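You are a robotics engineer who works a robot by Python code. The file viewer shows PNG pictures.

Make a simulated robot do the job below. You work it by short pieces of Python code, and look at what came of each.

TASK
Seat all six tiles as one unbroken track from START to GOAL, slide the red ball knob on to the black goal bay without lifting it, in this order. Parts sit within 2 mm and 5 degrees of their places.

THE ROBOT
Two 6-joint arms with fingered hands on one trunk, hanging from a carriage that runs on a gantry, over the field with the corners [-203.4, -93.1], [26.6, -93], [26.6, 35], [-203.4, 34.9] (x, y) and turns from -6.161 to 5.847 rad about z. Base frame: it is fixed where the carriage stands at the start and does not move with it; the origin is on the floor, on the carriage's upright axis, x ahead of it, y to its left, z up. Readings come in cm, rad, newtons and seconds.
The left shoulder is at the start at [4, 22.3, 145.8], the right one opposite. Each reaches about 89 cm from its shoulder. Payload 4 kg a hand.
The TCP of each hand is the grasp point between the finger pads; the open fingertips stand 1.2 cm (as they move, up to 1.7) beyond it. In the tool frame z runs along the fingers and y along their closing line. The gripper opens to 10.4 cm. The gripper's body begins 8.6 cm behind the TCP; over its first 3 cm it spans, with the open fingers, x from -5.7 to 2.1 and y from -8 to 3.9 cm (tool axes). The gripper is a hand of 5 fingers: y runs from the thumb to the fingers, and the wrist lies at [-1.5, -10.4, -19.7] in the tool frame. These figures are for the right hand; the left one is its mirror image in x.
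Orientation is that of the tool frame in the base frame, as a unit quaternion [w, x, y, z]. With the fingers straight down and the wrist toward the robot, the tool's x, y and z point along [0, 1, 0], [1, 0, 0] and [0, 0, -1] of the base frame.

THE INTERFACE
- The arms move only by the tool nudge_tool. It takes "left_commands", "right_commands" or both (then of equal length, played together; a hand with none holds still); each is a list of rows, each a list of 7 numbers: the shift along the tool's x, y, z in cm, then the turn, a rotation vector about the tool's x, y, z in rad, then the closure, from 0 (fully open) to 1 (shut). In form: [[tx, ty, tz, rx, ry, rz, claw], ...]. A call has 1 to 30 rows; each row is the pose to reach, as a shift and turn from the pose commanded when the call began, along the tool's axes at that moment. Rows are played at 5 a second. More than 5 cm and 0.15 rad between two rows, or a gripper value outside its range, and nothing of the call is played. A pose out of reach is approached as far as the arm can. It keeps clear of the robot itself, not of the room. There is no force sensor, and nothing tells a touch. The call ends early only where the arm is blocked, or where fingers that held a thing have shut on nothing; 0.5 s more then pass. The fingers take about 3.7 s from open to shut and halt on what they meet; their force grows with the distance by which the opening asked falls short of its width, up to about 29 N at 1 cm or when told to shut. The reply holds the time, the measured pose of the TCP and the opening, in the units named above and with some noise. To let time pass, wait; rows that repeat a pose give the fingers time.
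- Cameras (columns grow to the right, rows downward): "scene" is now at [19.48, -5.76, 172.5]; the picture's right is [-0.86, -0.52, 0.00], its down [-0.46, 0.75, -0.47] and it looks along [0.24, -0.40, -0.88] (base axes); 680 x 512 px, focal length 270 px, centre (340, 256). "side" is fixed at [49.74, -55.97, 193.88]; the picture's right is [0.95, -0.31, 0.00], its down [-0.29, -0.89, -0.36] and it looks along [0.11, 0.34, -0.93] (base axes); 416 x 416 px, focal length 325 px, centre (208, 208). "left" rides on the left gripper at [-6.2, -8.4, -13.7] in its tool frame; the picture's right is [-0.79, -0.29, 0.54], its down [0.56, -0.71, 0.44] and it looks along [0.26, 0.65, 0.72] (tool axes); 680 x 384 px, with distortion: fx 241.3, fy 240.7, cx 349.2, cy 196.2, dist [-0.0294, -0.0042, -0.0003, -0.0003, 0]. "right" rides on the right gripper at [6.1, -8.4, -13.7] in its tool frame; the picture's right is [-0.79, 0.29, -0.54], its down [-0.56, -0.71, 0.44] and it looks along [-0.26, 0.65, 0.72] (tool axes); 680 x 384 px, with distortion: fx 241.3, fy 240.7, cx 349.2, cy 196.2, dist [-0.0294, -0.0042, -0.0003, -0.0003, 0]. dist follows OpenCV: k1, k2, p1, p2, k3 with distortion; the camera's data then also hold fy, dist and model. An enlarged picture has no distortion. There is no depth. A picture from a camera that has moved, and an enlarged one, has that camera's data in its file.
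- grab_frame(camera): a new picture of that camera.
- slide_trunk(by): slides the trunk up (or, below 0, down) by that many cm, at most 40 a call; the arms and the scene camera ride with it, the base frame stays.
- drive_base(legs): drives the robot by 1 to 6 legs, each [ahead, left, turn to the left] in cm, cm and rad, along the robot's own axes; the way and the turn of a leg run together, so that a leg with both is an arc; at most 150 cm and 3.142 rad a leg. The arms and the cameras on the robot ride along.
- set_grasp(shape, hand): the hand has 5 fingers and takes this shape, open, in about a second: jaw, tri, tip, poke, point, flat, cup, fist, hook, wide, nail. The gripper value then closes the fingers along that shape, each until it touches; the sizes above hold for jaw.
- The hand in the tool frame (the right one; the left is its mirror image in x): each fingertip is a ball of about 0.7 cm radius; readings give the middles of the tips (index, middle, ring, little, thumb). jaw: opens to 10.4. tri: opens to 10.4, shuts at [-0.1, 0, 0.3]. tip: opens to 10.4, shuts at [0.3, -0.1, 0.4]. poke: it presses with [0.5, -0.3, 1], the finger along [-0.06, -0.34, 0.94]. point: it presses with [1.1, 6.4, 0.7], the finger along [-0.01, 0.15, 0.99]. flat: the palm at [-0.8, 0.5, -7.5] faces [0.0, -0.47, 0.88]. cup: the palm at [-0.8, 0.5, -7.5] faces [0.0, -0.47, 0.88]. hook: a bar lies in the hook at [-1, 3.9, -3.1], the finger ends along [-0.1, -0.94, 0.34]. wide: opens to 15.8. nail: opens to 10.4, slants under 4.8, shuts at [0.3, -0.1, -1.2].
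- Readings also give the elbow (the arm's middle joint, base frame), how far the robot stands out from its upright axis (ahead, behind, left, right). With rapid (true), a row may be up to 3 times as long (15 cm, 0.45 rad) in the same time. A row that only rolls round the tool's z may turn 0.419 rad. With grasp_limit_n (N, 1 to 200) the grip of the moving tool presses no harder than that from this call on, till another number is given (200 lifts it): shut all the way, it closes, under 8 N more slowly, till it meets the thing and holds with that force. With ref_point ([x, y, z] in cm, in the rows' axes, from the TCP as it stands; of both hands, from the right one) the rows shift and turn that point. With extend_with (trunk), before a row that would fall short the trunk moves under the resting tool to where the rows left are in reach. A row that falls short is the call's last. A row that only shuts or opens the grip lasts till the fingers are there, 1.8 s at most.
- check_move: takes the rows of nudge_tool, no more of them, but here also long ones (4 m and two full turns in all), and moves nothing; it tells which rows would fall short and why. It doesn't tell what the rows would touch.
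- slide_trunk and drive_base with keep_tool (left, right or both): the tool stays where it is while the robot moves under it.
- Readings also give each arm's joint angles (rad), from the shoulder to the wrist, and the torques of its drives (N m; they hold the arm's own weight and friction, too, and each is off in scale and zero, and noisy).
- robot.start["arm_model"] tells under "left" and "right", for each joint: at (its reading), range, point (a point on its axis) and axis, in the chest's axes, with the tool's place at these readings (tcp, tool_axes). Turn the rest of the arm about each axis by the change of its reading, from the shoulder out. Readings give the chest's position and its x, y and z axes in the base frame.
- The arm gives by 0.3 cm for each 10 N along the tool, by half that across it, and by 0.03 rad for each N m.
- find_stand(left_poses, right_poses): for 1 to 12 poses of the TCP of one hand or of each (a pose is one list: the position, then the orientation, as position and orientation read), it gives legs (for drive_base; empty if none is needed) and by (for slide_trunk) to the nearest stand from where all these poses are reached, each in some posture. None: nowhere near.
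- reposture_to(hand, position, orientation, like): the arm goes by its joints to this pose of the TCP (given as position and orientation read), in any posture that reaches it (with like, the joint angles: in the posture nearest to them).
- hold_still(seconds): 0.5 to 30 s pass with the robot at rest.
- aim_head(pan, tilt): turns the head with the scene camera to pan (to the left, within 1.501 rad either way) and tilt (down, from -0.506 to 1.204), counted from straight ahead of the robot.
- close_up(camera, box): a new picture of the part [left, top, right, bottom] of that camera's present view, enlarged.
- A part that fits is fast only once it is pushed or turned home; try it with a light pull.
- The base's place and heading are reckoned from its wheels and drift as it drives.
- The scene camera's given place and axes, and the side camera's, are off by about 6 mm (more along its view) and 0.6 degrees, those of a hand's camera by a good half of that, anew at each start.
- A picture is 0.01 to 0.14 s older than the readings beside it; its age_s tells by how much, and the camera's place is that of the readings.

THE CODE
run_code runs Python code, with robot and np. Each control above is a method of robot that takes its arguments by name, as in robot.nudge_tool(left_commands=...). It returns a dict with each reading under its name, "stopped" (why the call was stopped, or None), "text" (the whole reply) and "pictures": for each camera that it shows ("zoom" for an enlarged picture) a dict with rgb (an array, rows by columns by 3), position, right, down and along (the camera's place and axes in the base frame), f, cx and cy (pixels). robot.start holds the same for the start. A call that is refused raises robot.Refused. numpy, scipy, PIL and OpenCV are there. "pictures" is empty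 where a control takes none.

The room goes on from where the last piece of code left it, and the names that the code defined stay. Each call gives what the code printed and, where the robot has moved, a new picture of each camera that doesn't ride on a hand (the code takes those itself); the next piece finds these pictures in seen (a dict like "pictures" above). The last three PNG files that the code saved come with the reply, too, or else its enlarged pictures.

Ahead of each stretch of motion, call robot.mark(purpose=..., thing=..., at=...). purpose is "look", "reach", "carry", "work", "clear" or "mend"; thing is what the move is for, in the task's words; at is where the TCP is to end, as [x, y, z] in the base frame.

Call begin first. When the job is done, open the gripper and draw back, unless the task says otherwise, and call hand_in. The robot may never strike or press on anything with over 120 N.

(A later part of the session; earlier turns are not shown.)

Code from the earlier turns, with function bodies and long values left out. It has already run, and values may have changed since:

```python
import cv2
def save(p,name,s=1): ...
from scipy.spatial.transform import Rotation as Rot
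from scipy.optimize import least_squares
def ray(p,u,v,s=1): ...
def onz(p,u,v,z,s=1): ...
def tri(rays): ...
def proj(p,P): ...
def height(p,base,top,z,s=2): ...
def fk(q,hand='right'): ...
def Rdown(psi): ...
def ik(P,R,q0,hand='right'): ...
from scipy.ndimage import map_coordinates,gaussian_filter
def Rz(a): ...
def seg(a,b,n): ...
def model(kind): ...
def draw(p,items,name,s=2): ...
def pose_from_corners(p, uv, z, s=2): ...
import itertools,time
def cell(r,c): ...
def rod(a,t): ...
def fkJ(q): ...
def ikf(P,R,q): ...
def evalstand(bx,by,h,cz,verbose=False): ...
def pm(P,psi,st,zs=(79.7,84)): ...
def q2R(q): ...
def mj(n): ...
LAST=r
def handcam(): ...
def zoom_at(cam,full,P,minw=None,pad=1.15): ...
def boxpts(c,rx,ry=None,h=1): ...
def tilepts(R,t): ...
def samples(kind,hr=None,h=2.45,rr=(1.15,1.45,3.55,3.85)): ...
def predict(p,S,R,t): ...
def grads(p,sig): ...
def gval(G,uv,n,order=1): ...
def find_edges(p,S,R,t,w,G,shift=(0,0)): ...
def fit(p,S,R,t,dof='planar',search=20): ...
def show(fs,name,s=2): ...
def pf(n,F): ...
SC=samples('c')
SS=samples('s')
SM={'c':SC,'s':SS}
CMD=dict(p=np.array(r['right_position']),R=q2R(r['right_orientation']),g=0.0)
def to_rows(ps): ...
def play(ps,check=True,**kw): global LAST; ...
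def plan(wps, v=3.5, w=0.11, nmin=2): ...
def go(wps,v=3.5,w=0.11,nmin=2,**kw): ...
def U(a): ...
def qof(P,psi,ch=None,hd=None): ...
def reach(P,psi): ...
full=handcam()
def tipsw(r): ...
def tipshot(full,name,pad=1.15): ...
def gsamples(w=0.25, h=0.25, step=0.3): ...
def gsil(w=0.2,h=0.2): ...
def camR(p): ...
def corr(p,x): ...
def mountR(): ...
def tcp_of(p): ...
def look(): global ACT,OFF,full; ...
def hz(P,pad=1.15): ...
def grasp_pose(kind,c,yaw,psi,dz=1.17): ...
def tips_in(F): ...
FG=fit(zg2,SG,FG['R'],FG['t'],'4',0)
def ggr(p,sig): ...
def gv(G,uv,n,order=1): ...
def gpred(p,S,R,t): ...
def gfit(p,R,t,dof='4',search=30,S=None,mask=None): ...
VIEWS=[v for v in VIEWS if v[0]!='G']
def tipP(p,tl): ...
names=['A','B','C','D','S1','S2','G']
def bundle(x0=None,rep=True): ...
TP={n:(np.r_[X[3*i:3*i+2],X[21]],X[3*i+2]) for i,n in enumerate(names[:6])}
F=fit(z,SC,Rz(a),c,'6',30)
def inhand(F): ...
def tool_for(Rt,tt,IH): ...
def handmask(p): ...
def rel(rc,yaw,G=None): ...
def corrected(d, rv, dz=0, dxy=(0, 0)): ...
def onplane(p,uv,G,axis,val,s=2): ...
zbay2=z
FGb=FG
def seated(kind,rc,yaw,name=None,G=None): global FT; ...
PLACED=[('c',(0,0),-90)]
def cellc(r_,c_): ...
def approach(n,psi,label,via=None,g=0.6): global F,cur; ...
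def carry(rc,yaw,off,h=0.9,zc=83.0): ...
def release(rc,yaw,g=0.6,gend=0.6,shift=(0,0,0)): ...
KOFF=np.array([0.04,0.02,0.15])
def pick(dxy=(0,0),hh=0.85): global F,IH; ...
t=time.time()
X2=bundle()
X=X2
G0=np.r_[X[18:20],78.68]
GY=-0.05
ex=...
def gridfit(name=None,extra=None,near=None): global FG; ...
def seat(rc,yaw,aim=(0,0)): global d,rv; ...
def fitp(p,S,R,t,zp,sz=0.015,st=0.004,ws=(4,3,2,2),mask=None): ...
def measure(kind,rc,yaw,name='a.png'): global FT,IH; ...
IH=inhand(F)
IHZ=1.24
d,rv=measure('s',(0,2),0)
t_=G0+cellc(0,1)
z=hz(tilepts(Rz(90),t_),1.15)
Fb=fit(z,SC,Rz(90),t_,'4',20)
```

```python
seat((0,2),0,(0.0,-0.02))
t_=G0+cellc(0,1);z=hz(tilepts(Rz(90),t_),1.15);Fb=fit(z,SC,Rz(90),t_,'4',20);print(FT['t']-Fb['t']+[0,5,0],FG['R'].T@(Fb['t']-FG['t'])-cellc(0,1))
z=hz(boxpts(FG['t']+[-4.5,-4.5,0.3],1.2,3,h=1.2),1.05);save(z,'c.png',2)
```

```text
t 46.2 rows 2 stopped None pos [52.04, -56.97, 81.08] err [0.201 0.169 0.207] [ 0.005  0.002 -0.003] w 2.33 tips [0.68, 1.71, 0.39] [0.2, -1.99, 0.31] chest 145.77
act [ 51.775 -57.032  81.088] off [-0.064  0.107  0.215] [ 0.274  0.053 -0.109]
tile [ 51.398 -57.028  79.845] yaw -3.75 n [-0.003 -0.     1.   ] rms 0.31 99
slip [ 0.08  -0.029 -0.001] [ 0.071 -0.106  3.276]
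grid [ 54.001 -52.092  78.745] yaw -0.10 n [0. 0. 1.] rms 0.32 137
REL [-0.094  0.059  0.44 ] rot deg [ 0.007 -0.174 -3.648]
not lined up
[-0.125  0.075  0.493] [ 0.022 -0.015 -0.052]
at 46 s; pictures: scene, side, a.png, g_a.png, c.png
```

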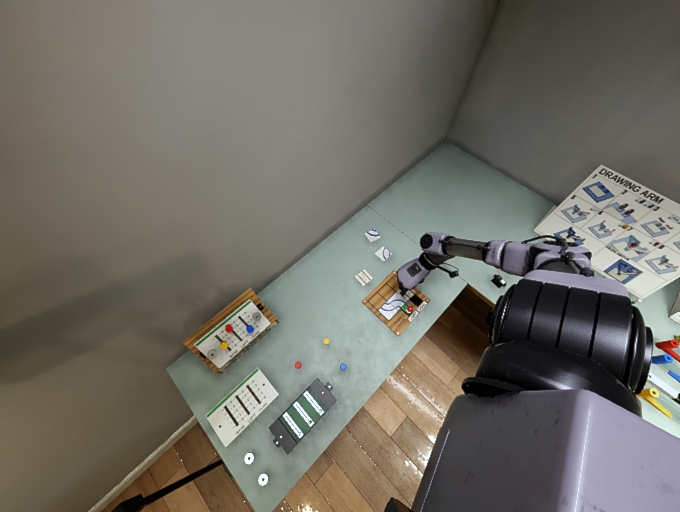

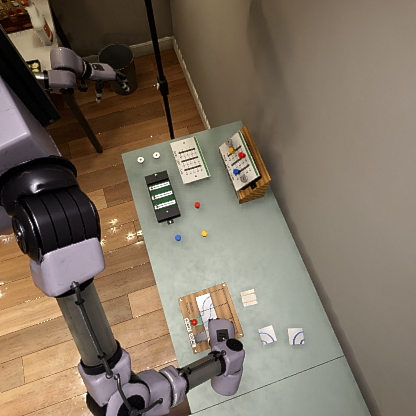

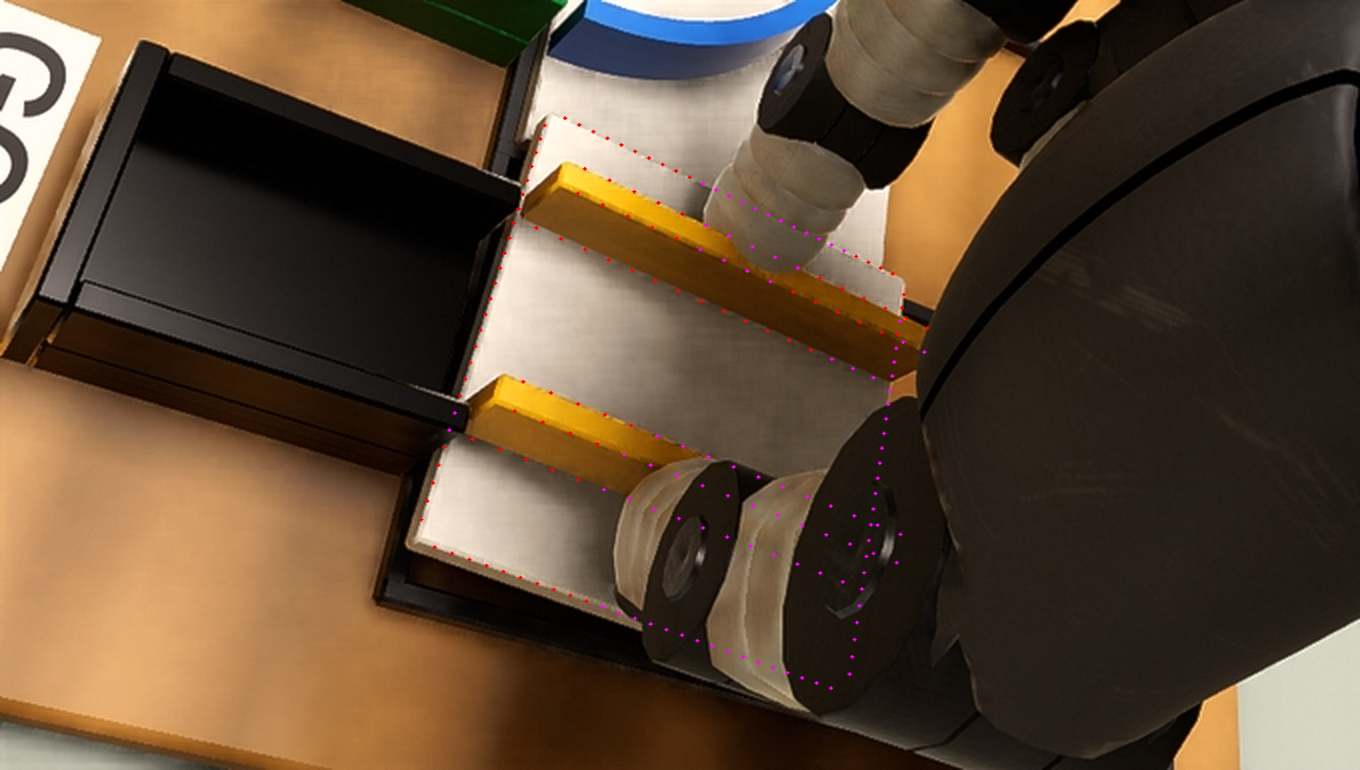

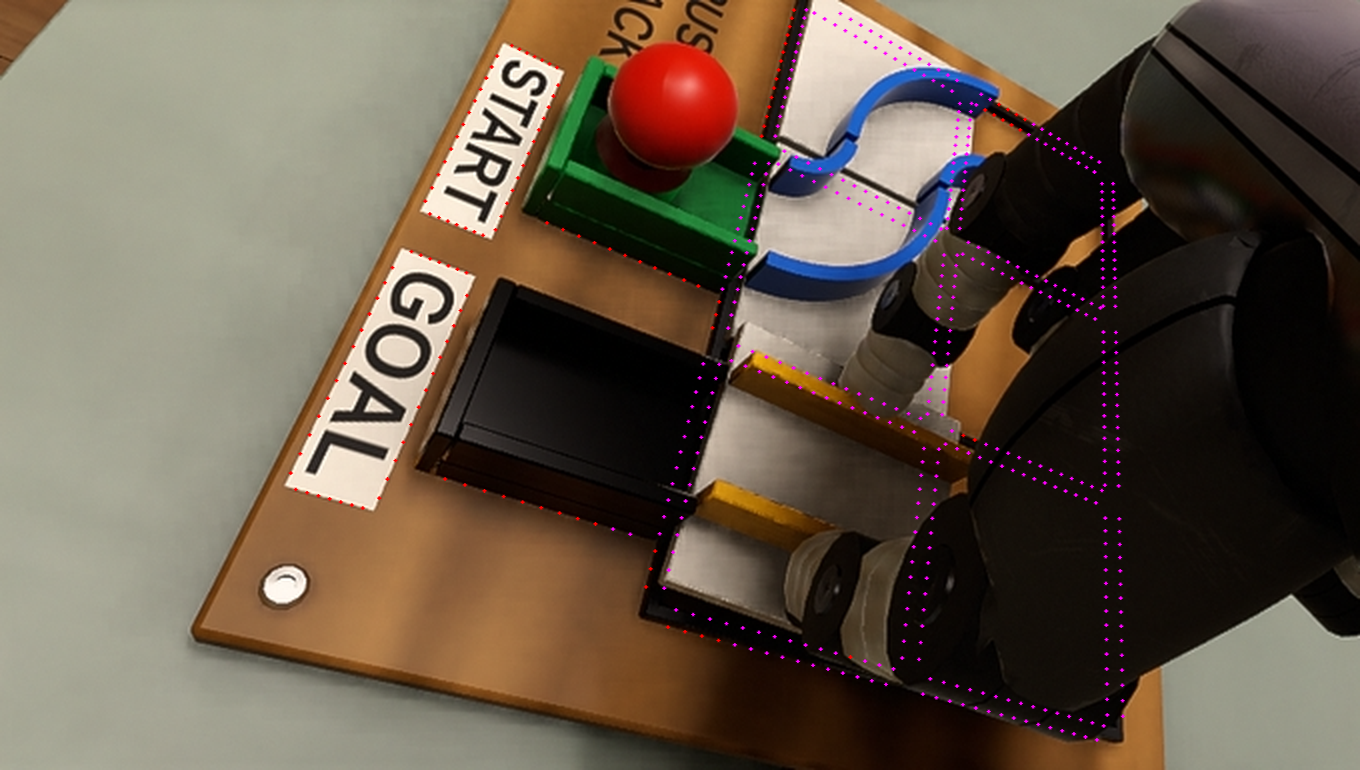

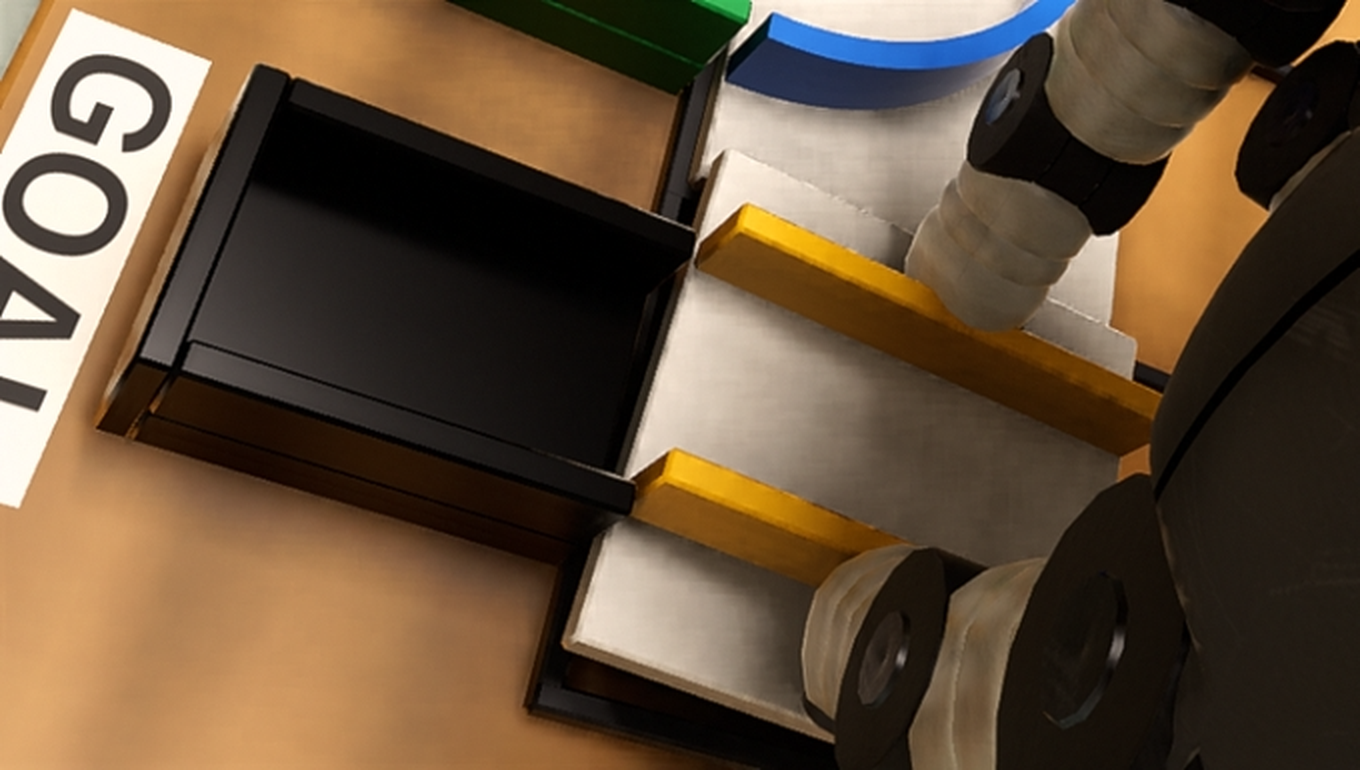

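```python
seat((0,2),0,(0.0,-0.02))
t_=G0+cellc(0,1);z=hz(tilepts(Rz(90),t_),1.15);Fb=fit(z,SC,Rz(90),t_,'4',20);print(FT['t']-Fb['t']+[0,5,0],FG['R'].T@(Fb['t']-FG['t'])-cellc(0,1))
z=hz(boxpts(FG['t']+[-4.5,-4.5,0.3],1.2,3,h=1.2),1.05);save(z,'c.png',2)
```

```text
t 46.9 rows 2 stopped None pos [52.03, -57.12, 81.0] err [0.095 0.074 0.188] [-0.001  0.006 -0.002] w 2.32 tips [0.68, 1.71, 0.39] [0.2, -2.01, 0.27] chest 145.77
act [ 51.882 -57.18   80.993] off [-0.053  0.014  0.182] [0.019 0.192 0.092]
tile [ 51.546 -57.2    79.751] yaw 1.49 n [0.    0.006 1.   ] rms 0.36 99
slip [-0.044  0.014  0.002] [ 0.111 -0.066 -1.392]
grid [ 54.041 -52.075  78.761] yaw -0.12 n [0. 0. 1.] rms 0.36 128
REL [ 0.015 -0.13   0.33 ] rot deg [-0.369  0.022  1.615]
t 47.8 rows 3 stopped None pos [51.91, -57.0, 80.55] err [-0.01   0.093  0.168] [-0.     0.006  0.002] w 2.32 tips [0.68, 1.71, 0.39] [0.2, -2.01, 0.27] chest 145.77
act [ 51.997 -57.032  80.563] off [0.077 0.061 0.181] [-0.016  0.233  0.15 ]
tile [ 51.661 -57.045  79.325] yaw 0.04 n [-0.001  0.007  1.   ] rms 0.34 98
slip [-0.002 -0.001 -0.004] [-0.02  -0.112 -0.1  ]
grid [ 54.14  -52.052  78.696] yaw -0.15 n [0. 0. 1.] rms 0.32 135
REL [ 0.035  0.001 -0.031] rot deg [-0.411 -0.045  0.183]
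[-0.012 -0.005  0.034] [ 0.033  0.007 -0.065]
at 48 s; pictures: scene, side, a.png, g_a.png, c.png
```

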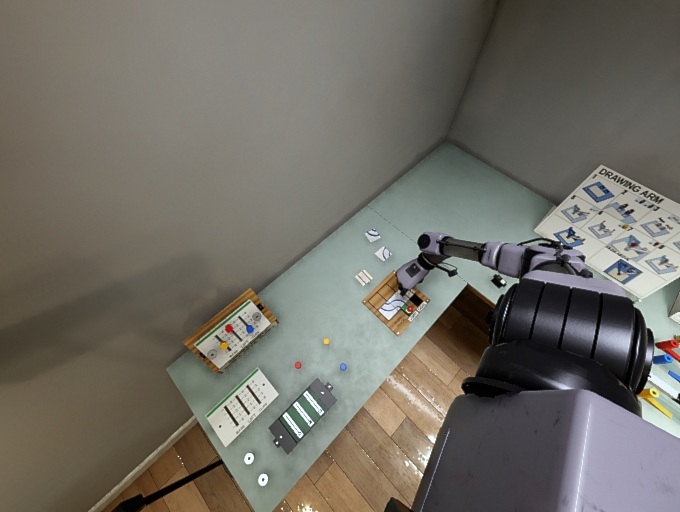

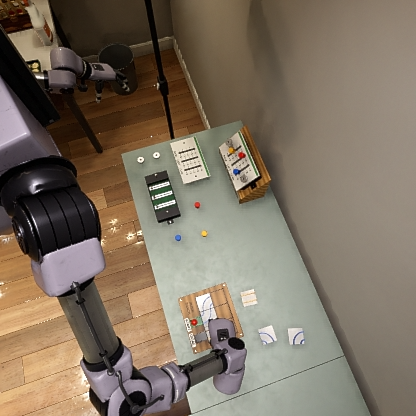

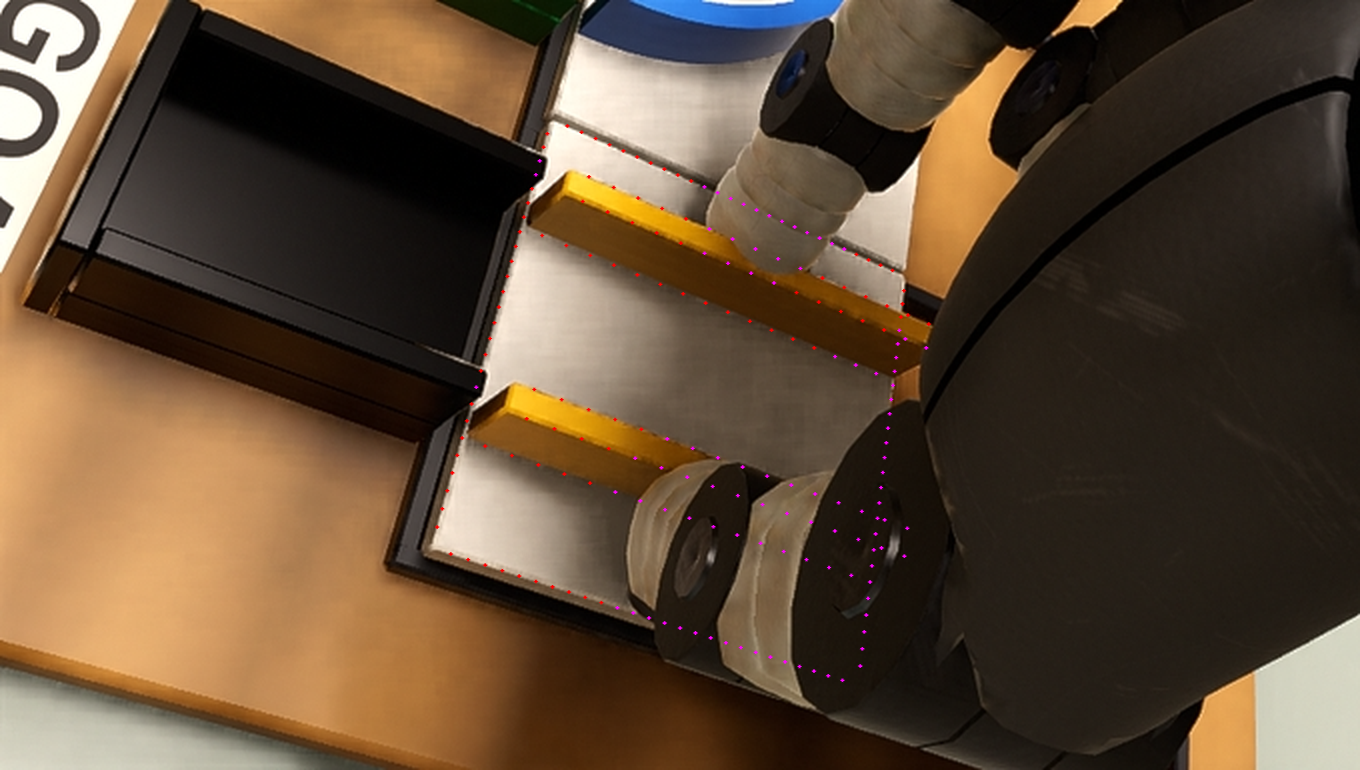

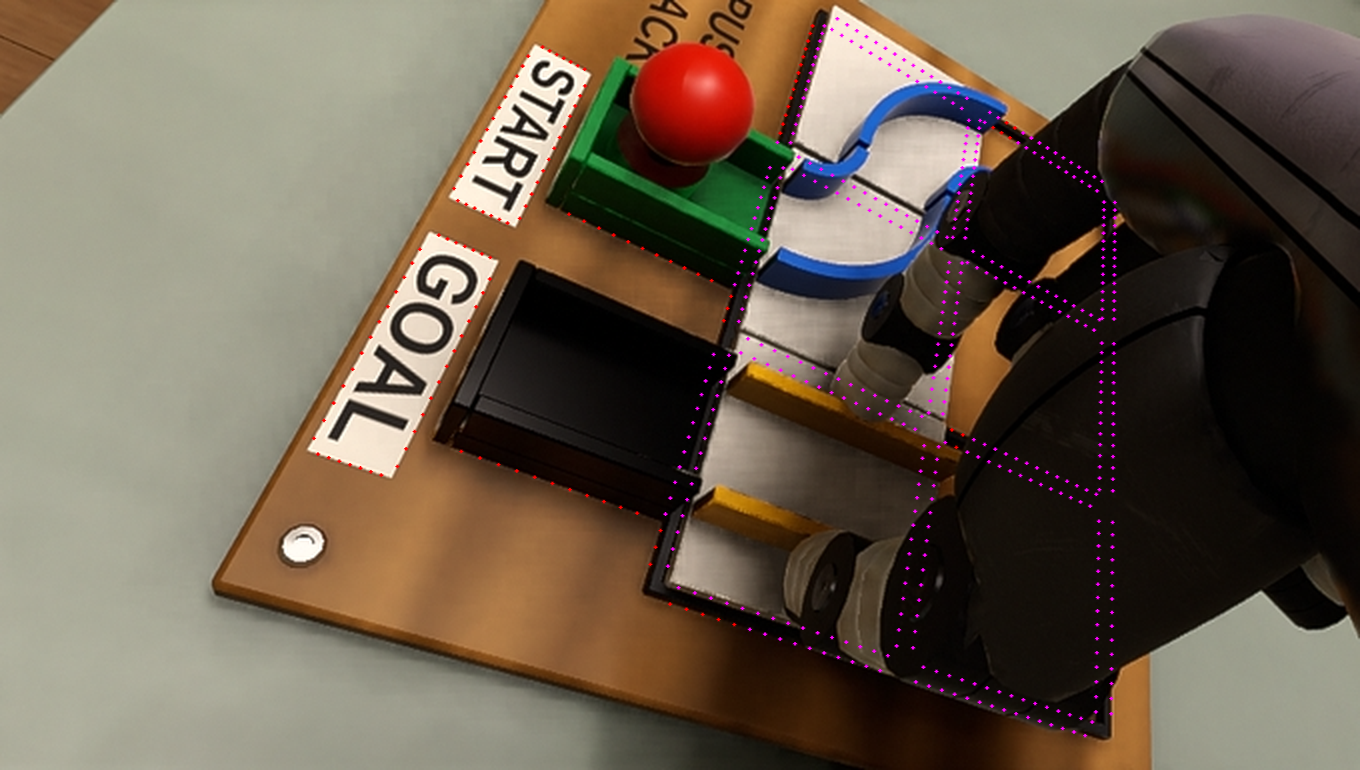

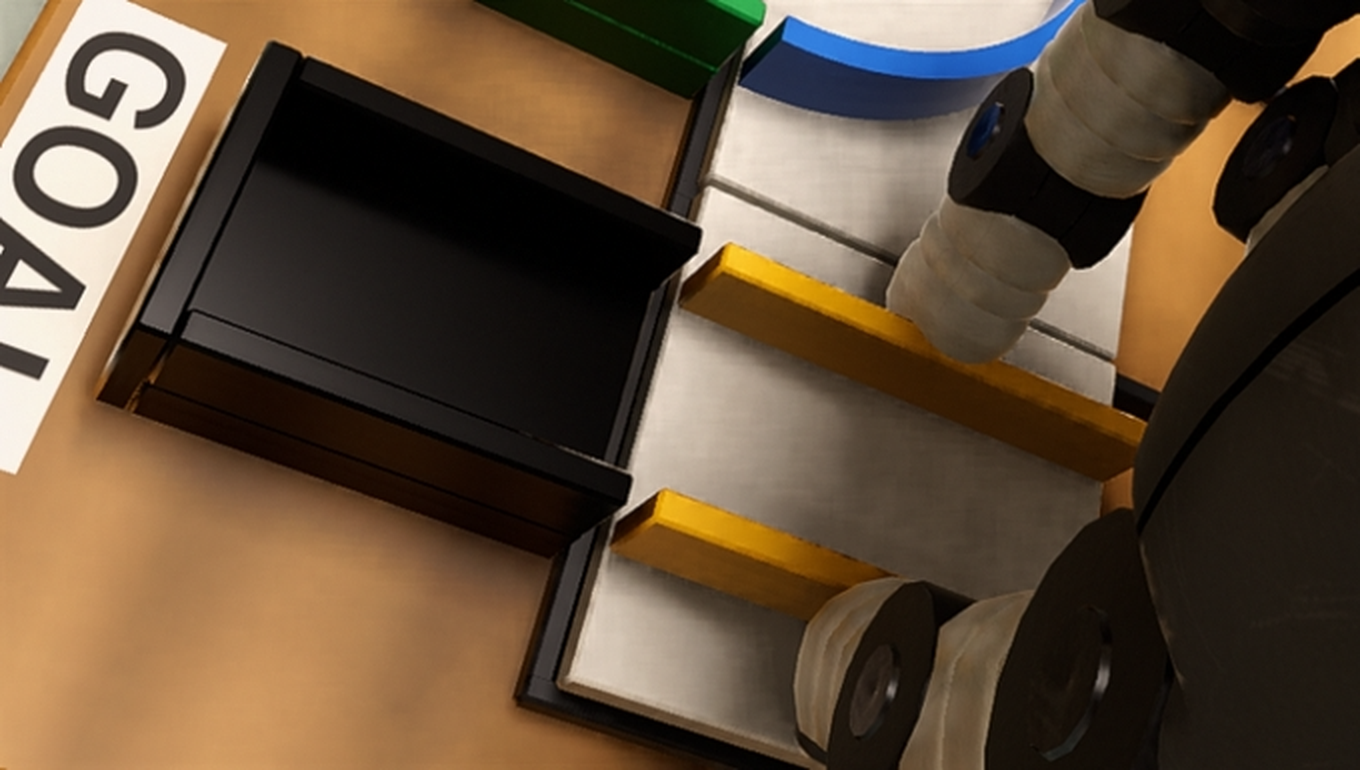

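```python
def release(rc,yaw,g=0.6,gend=0.6,shift=(0,0,0)):
    n,k,psi,label=cur
    p0=CMD['p'].copy();R0=CMD['R'];sh=np.array(shift)
    robot.mark(purpose='clear',thing=label,at=list(p0+KOFF+[0,0,3.2]))
    play([(p0,R0,g)]+[(p0+sh+[0,0,h],R0,gg) for h,gg in ((0.4,g),(1.3,g),(2.4,gend),(3.2,gend))])
    look();PLACED.append((k,rc,yaw));gridfit('b.png')
    for k_,rc_,y_ in PLACED[:-1]:
        if proj(full,G0+cellc(*rc_))[0,0]<340:
            try:seated(k_,rc_,y_)
            except Exception as e:print(rc_,e)
    return seated(k,rc,yaw,'c.png')
d,rv=release((0,2),0)
if abs(d).max()<0.15 and abs(rv).max()<0.02:
    approach('S2',TP['S2'][1]+90-10,'straight tile 2')
```

```text
t 50.3 rows 5 stopped None pos [51.91, -57.09, 83.79] err [-0.01   0.003  0.208] [-0.002  0.006  0.002] w 4.15 tips [0.82, 2.65, 0.45] [0.01, -2.94, 0.28] chest 145.76
act [ 51.785 -57.118  83.713] off [-0.135 -0.025  0.131] [-0.07   0.257  0.198]
grid [ 54.031 -52.13   78.709] yaw -0.10 n [0. 0. 1.] rms 0.28 150
(0, 0) rms 0.26 163 REL [ 0.028  0.051 -0.048] rot deg [-0.171 -0.105 -0.115]
(0, 1) rms 0.31 163 REL [ 0.029  0.008 -0.082] rot deg [-0.258  0.192 -0.134]
(0, 2) rms 0.34 167 REL [ 0.031  0.01  -0.07 ] rot deg [-0.005 -0.07   0.098]
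t 52.4 rows 8 stopped None pos [66.97, -50.27, 81.31] err [ 0.158  0.054 -0.066] [-0.001  0.006  0.005] w 4.15 tips [0.82, 2.65, 0.45] [0.01, -2.94, 0.28] chest 145.77
act [ 66.941 -50.304  81.425] off [0.129 0.02  0.048] [0.077 0.242 0.245]
S2 [ 66.484 -50.364  78.718] yaw -5.53 n [0. 0. 1.] rms 0.51 166
tips in tile [[ 0.089  2.855  2.261]
 [-0.061 -2.791  2.426]] r [2.437 5.879]
[-0.056, 0.649, 0.0, 1.168, 1.403, -1.124, -1.595]
at 52 s; pictures: scene, side, b.png, c.png, a.png
```

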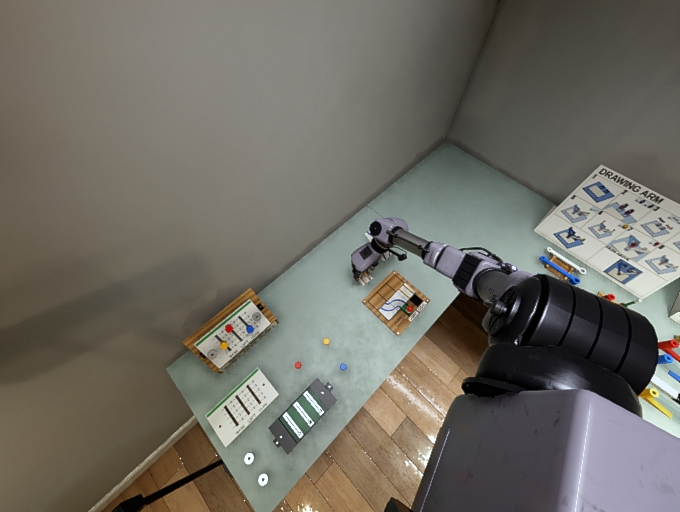

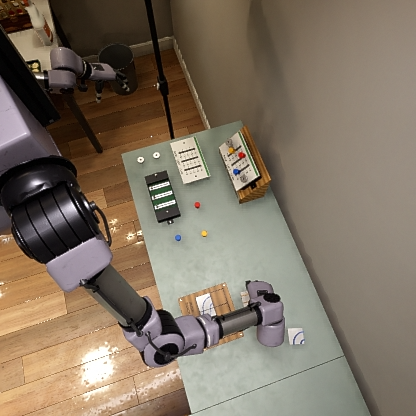

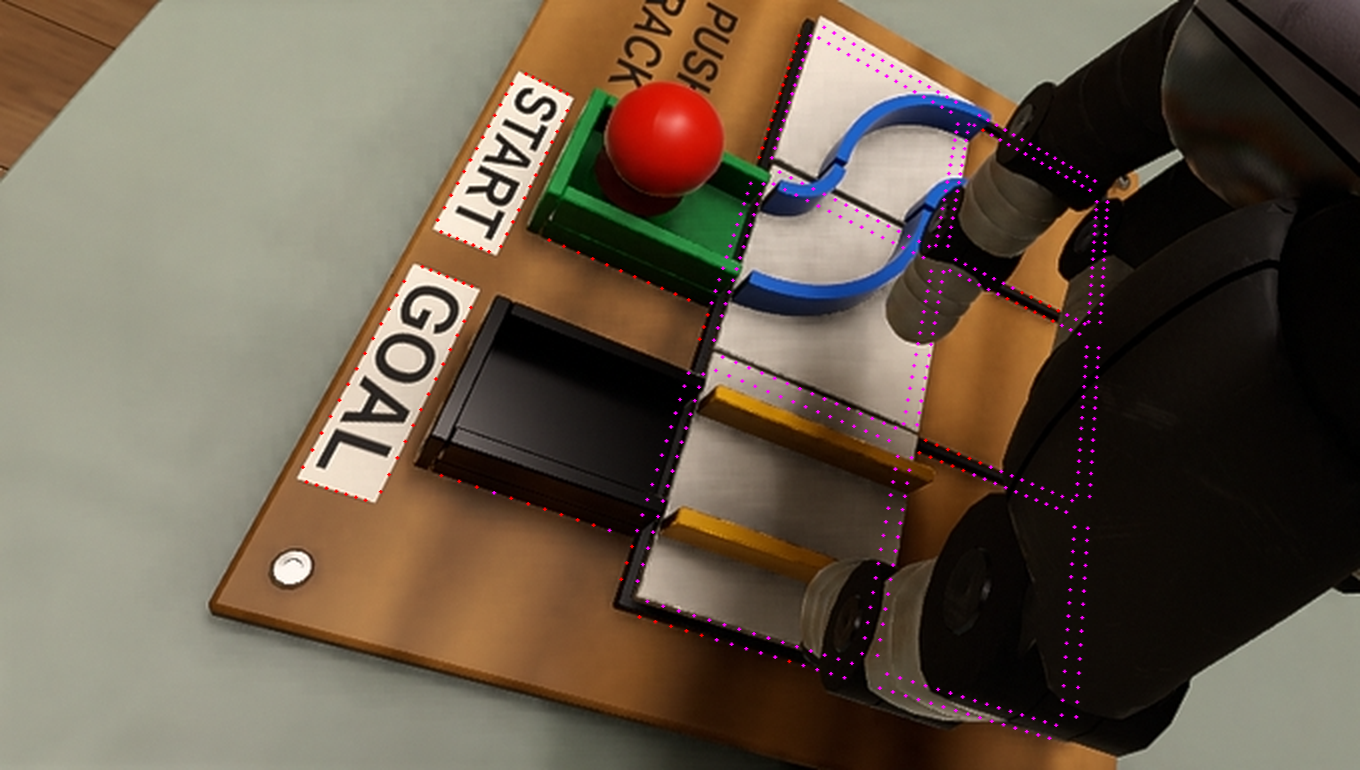

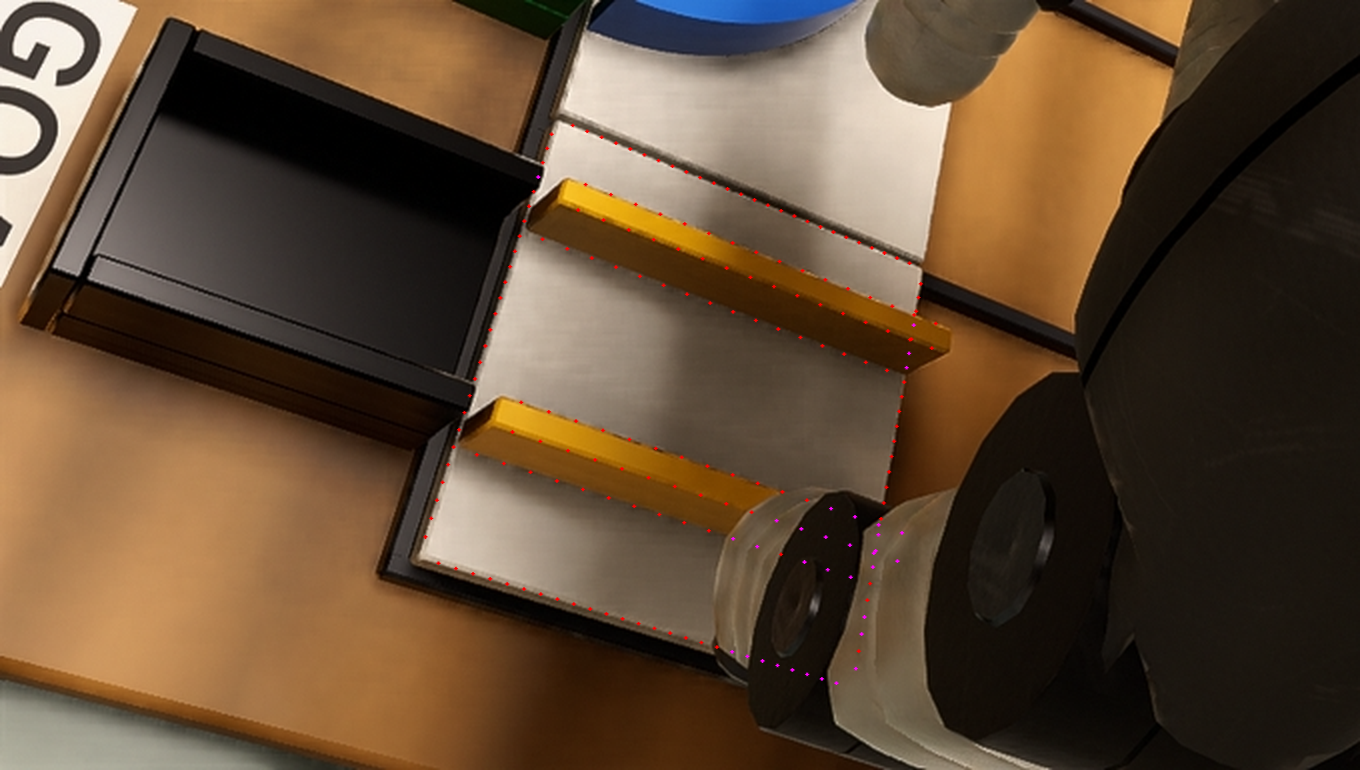

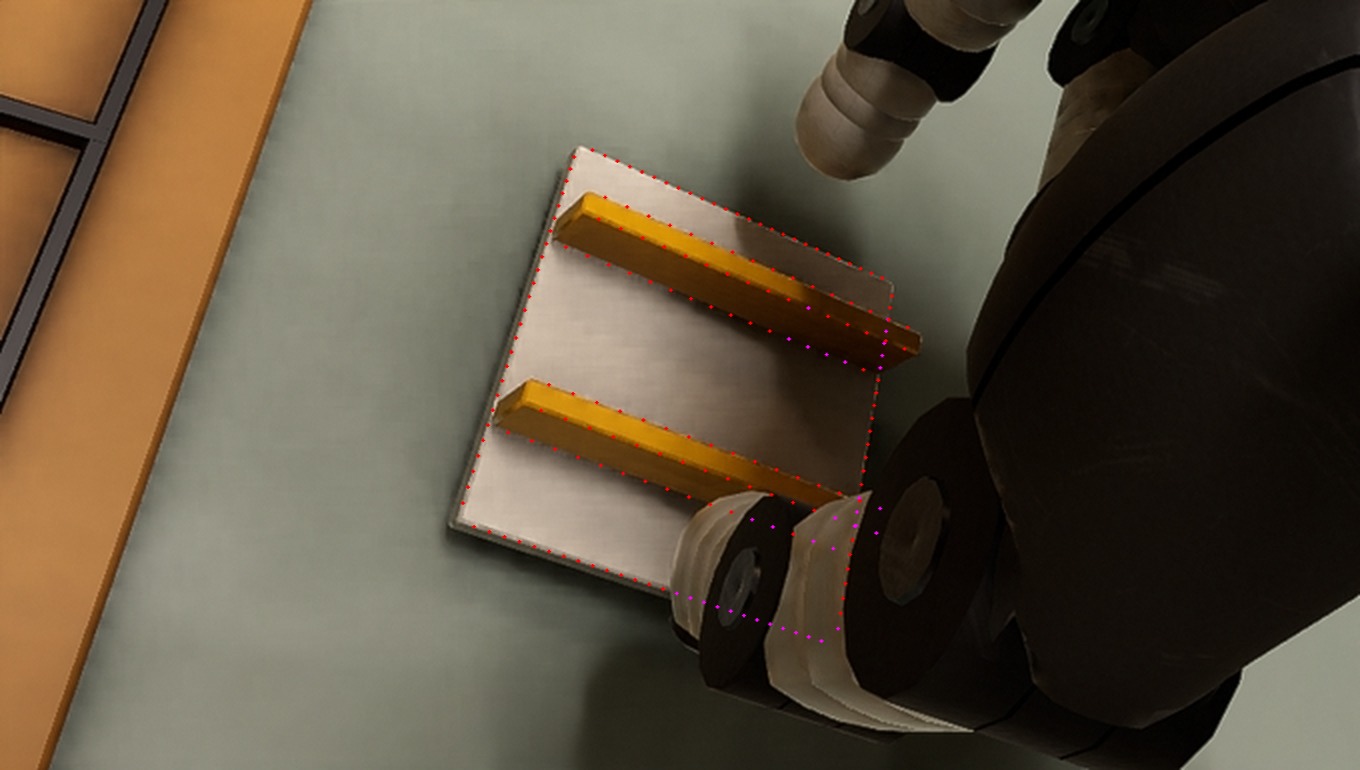

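```python
def cellc(r_,c_): return np.array([-2.5+5*r_,5-5*c_,0.62])
def pick(dxy=(0,0),hh=0.85):
    global F,IH,IHZ
    n,k,psi,label=cur
    h=ACT[0][2]-0.4-F['t'][2]
    p=CMD['p']+[dxy[0],dxy[1],hh-h];R=CMD['R']
    play(plan([(p,R,CMD['g'])],v=0.8)+[(p,R,1.0)],grasp_limit_n=8)
    look();z=hz(tilepts(F['R'],F['t']),1.3);t=F['t'].copy();t[2]=ACT[0][2]-hh-0.4;F=fit(z,SM[k],F['R'],t,'planar',30)
    F=fitp(z,SM[k],F['R'],F['t'],t[2],sz=0.03,mask=handmask(z));pf(n,F);show(F,'p.png');tips_in(F);IH=inhand(F);IHZ=ACT[0][2]-F['t'][2];print('IHZ',IHZ)
    return F['rms']<0.7 and F['n']>80 and F['R'][2,2]>0.995 and LAST['right_width']>1.2
if pick((0,-0.03)): d,rv=carry((1,1),-90,(0.25,-0.1))
```

```text
t 55.2 rows 5 stopped None pos [66.88, -50.3, 79.95] err [0.068 0.054 0.03 ] [-0.001  0.004  0.005] w 2.48 tips [0.78, 1.72, 0.38] [-0.13, -2.03, 0.2] chest 145.77
act [ 66.781 -50.416  79.931] off [-0.031 -0.062  0.012] [-0.046  0.167  0.23 ]
S2 [ 66.54  -50.439  78.692] yaw -2.18 n [-0.001 -0.     1.   ] rms 0.38 98
tips in tile [[-0.129  1.885  0.858]
 [-0.095 -1.973  1.043]] r [2.7   5.171]
IHZ 1.2395337788225333
t 58.7 rows 16 stopped None pos [56.9, -52.5, 81.3] err [ 0.096 -0.044  0.011] [-0.002  0.003 -0.001] w 2.4 tips [0.78, 1.72, 0.38] [-0.01, -2.02, 0.35] chest 145.77
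act [ 56.903 -52.341  81.413] off [0.099 0.115 0.124] [-0.163  0.172  0.071]
tile [ 56.893 -51.945  80.177] yaw -92.34 n [0.002 0.002 1.   ] rms 0.29 103
slip [ 0.161 -0.01  -0.003] [-0.037  0.042  2.361]
grid [ 54.118 -52.019  78.759] yaw -0.09 n [0. 0. 1.] rms 0.18 121
REL [0.275 0.078 0.797] rot deg [-0.137  0.132 -2.251]
at 59 s; pictures: scene, side, p.png, a.png, g_a.png
```

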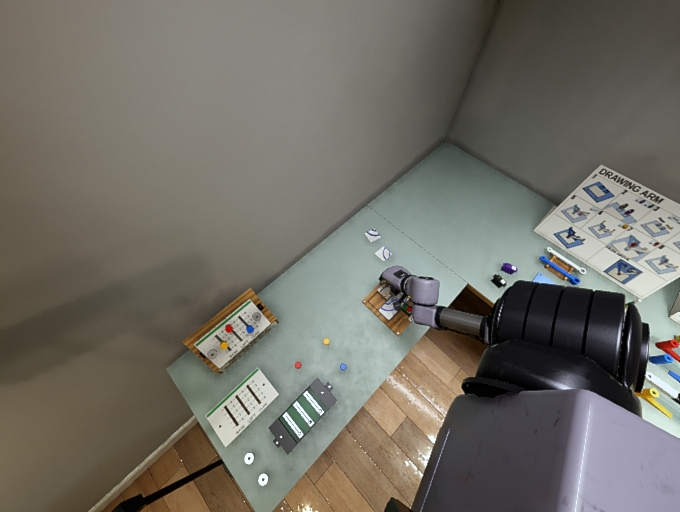

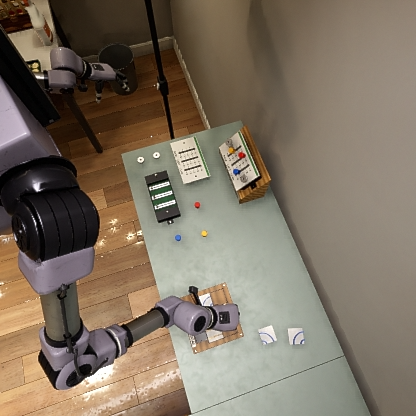

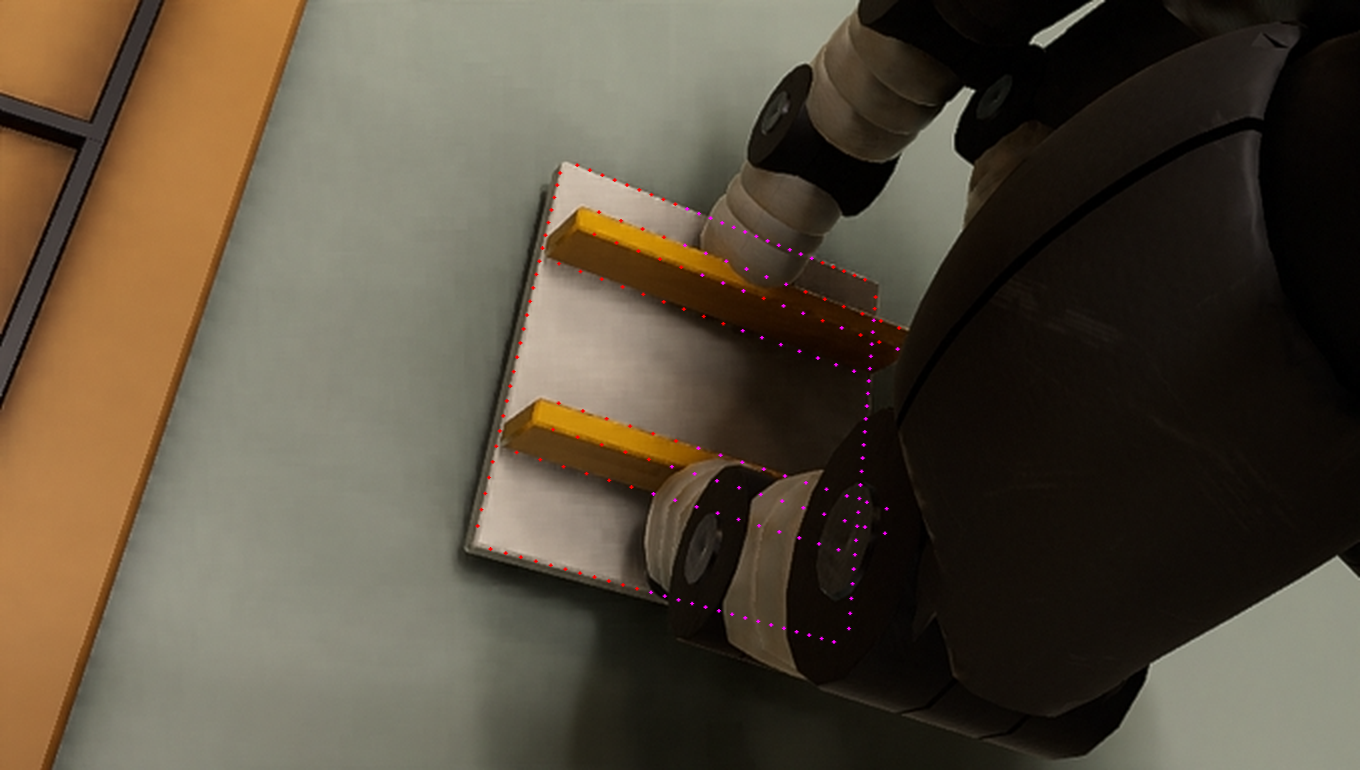

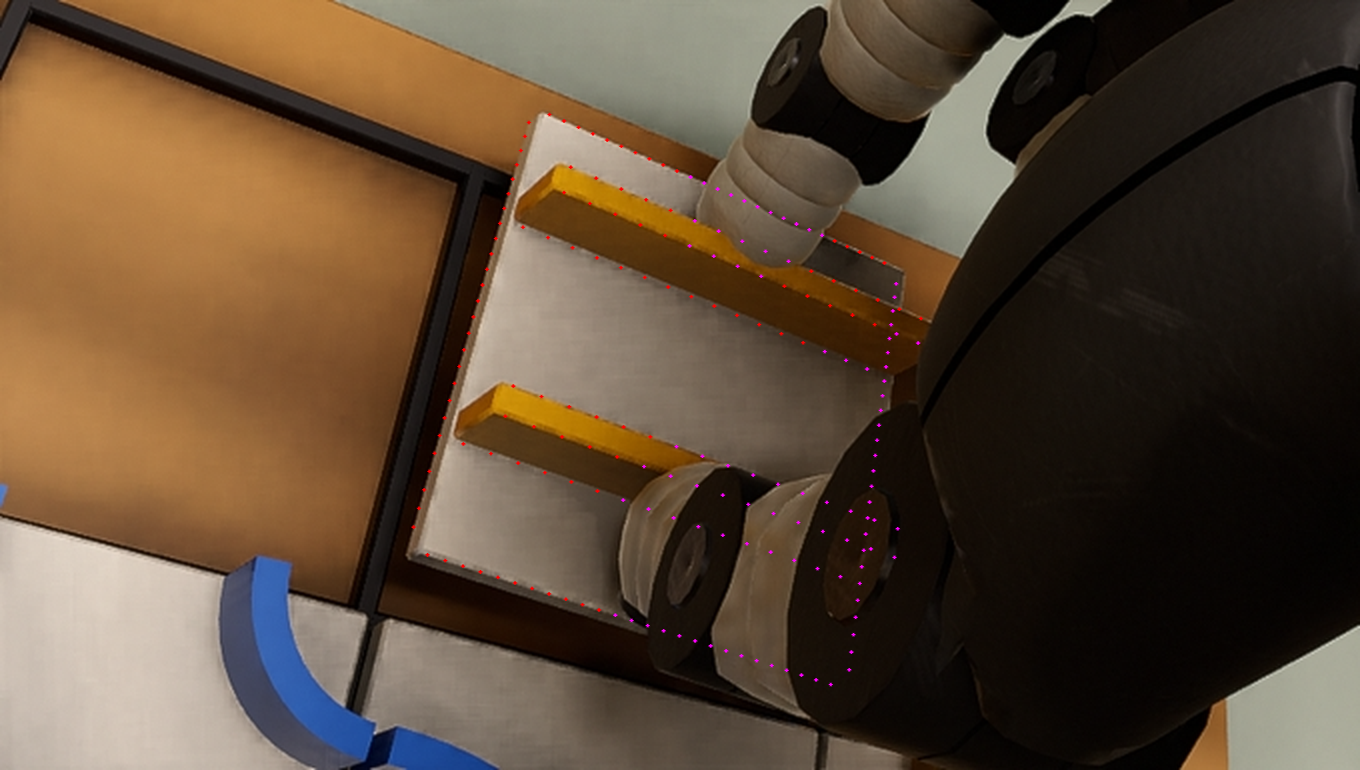

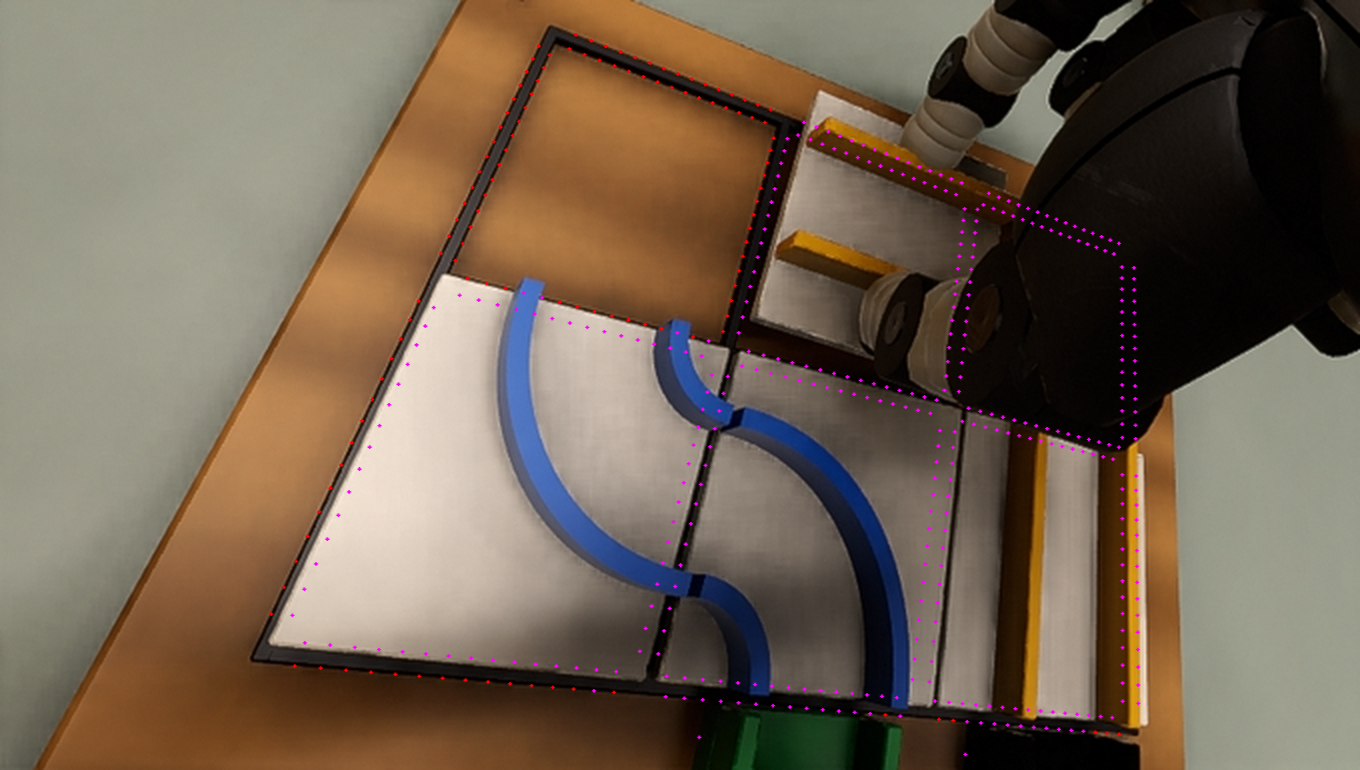

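```python
def bottoms(th):
    return np.array([np.r_[Rz(90*i)@[2.45,s,-th],Rz(90*i)@[0,1,0],Rz(90*i)@[1,0,0],3] for i in range(4) for s in np.linspace(-2.2,2.2,20)])
for n,c_,v,F_ in VIEWS:
    if n!='G' and c_=='right' and v>0:
        G=grads(F_['p'],0.7);o=[]
        for th in np.arange(0.2,0.5,0.02):
            uv,nn,ok=predict(F_['p'],bottoms(th),F_['R'],F_['t']);o.append(gval(G,uv[ok],nn[ok]).mean())
        print(n,np.round(o,1))
SM={'c':np.vstack([SC,bottoms(0.32)]),'s':np.vstack([SS,bottoms(0.32)])}
IH=(IH[0],IH[1]+[-0.1,0,0])
d,rv=measure('s',(1,1),-90)
Fk=FT
for k_,rc_,y_ in PLACED[:2]:seated(k_,rc_,y_)
FT=Fk
```

```text
A [ 2.3  4.3  8.9 15.5 22.5 28.  30.3 28.2 22.2 14.1  6.6  3.4  7.1 11.  14.1]
B [ 4.5  8.9 15.5 22.9 29.5 33.2 32.6 27.5 19.9 11.6  4.7  1.9  3.2  4.4  4.9]
S1 [ 6.8  9.3 13.2 16.9 20.1 21.9 22.5 21.7 18.6 15.1 11.1  7.6  5.8  5.3  6. ]
tile [ 56.895 -52.036  80.178] yaw -92.25 n [0.001 0.002 1.   ] rms 0.28 133
slip [ 0.012  0.023 -0.001] [-0.047  0.024 -0.095]
grid [ 54.118 -52.019  78.759] yaw -0.09 n [0. 0. 1.] rms 0.17 121
REL [ 0.278 -0.012  0.799] rot deg [-0.124  0.081 -2.157]
(0, 0) rms 0.27 182 REL [ 0.04   0.04  -0.011] rot deg [ 0.214  0.194 -0.4  ]
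(0, 1) rms 0.34 202 REL [ 0.029 -0.04  -0.008] rot deg [ 0.158  0.229 -0.182]
at 59 s; pictures: a.png, g_a.png
```

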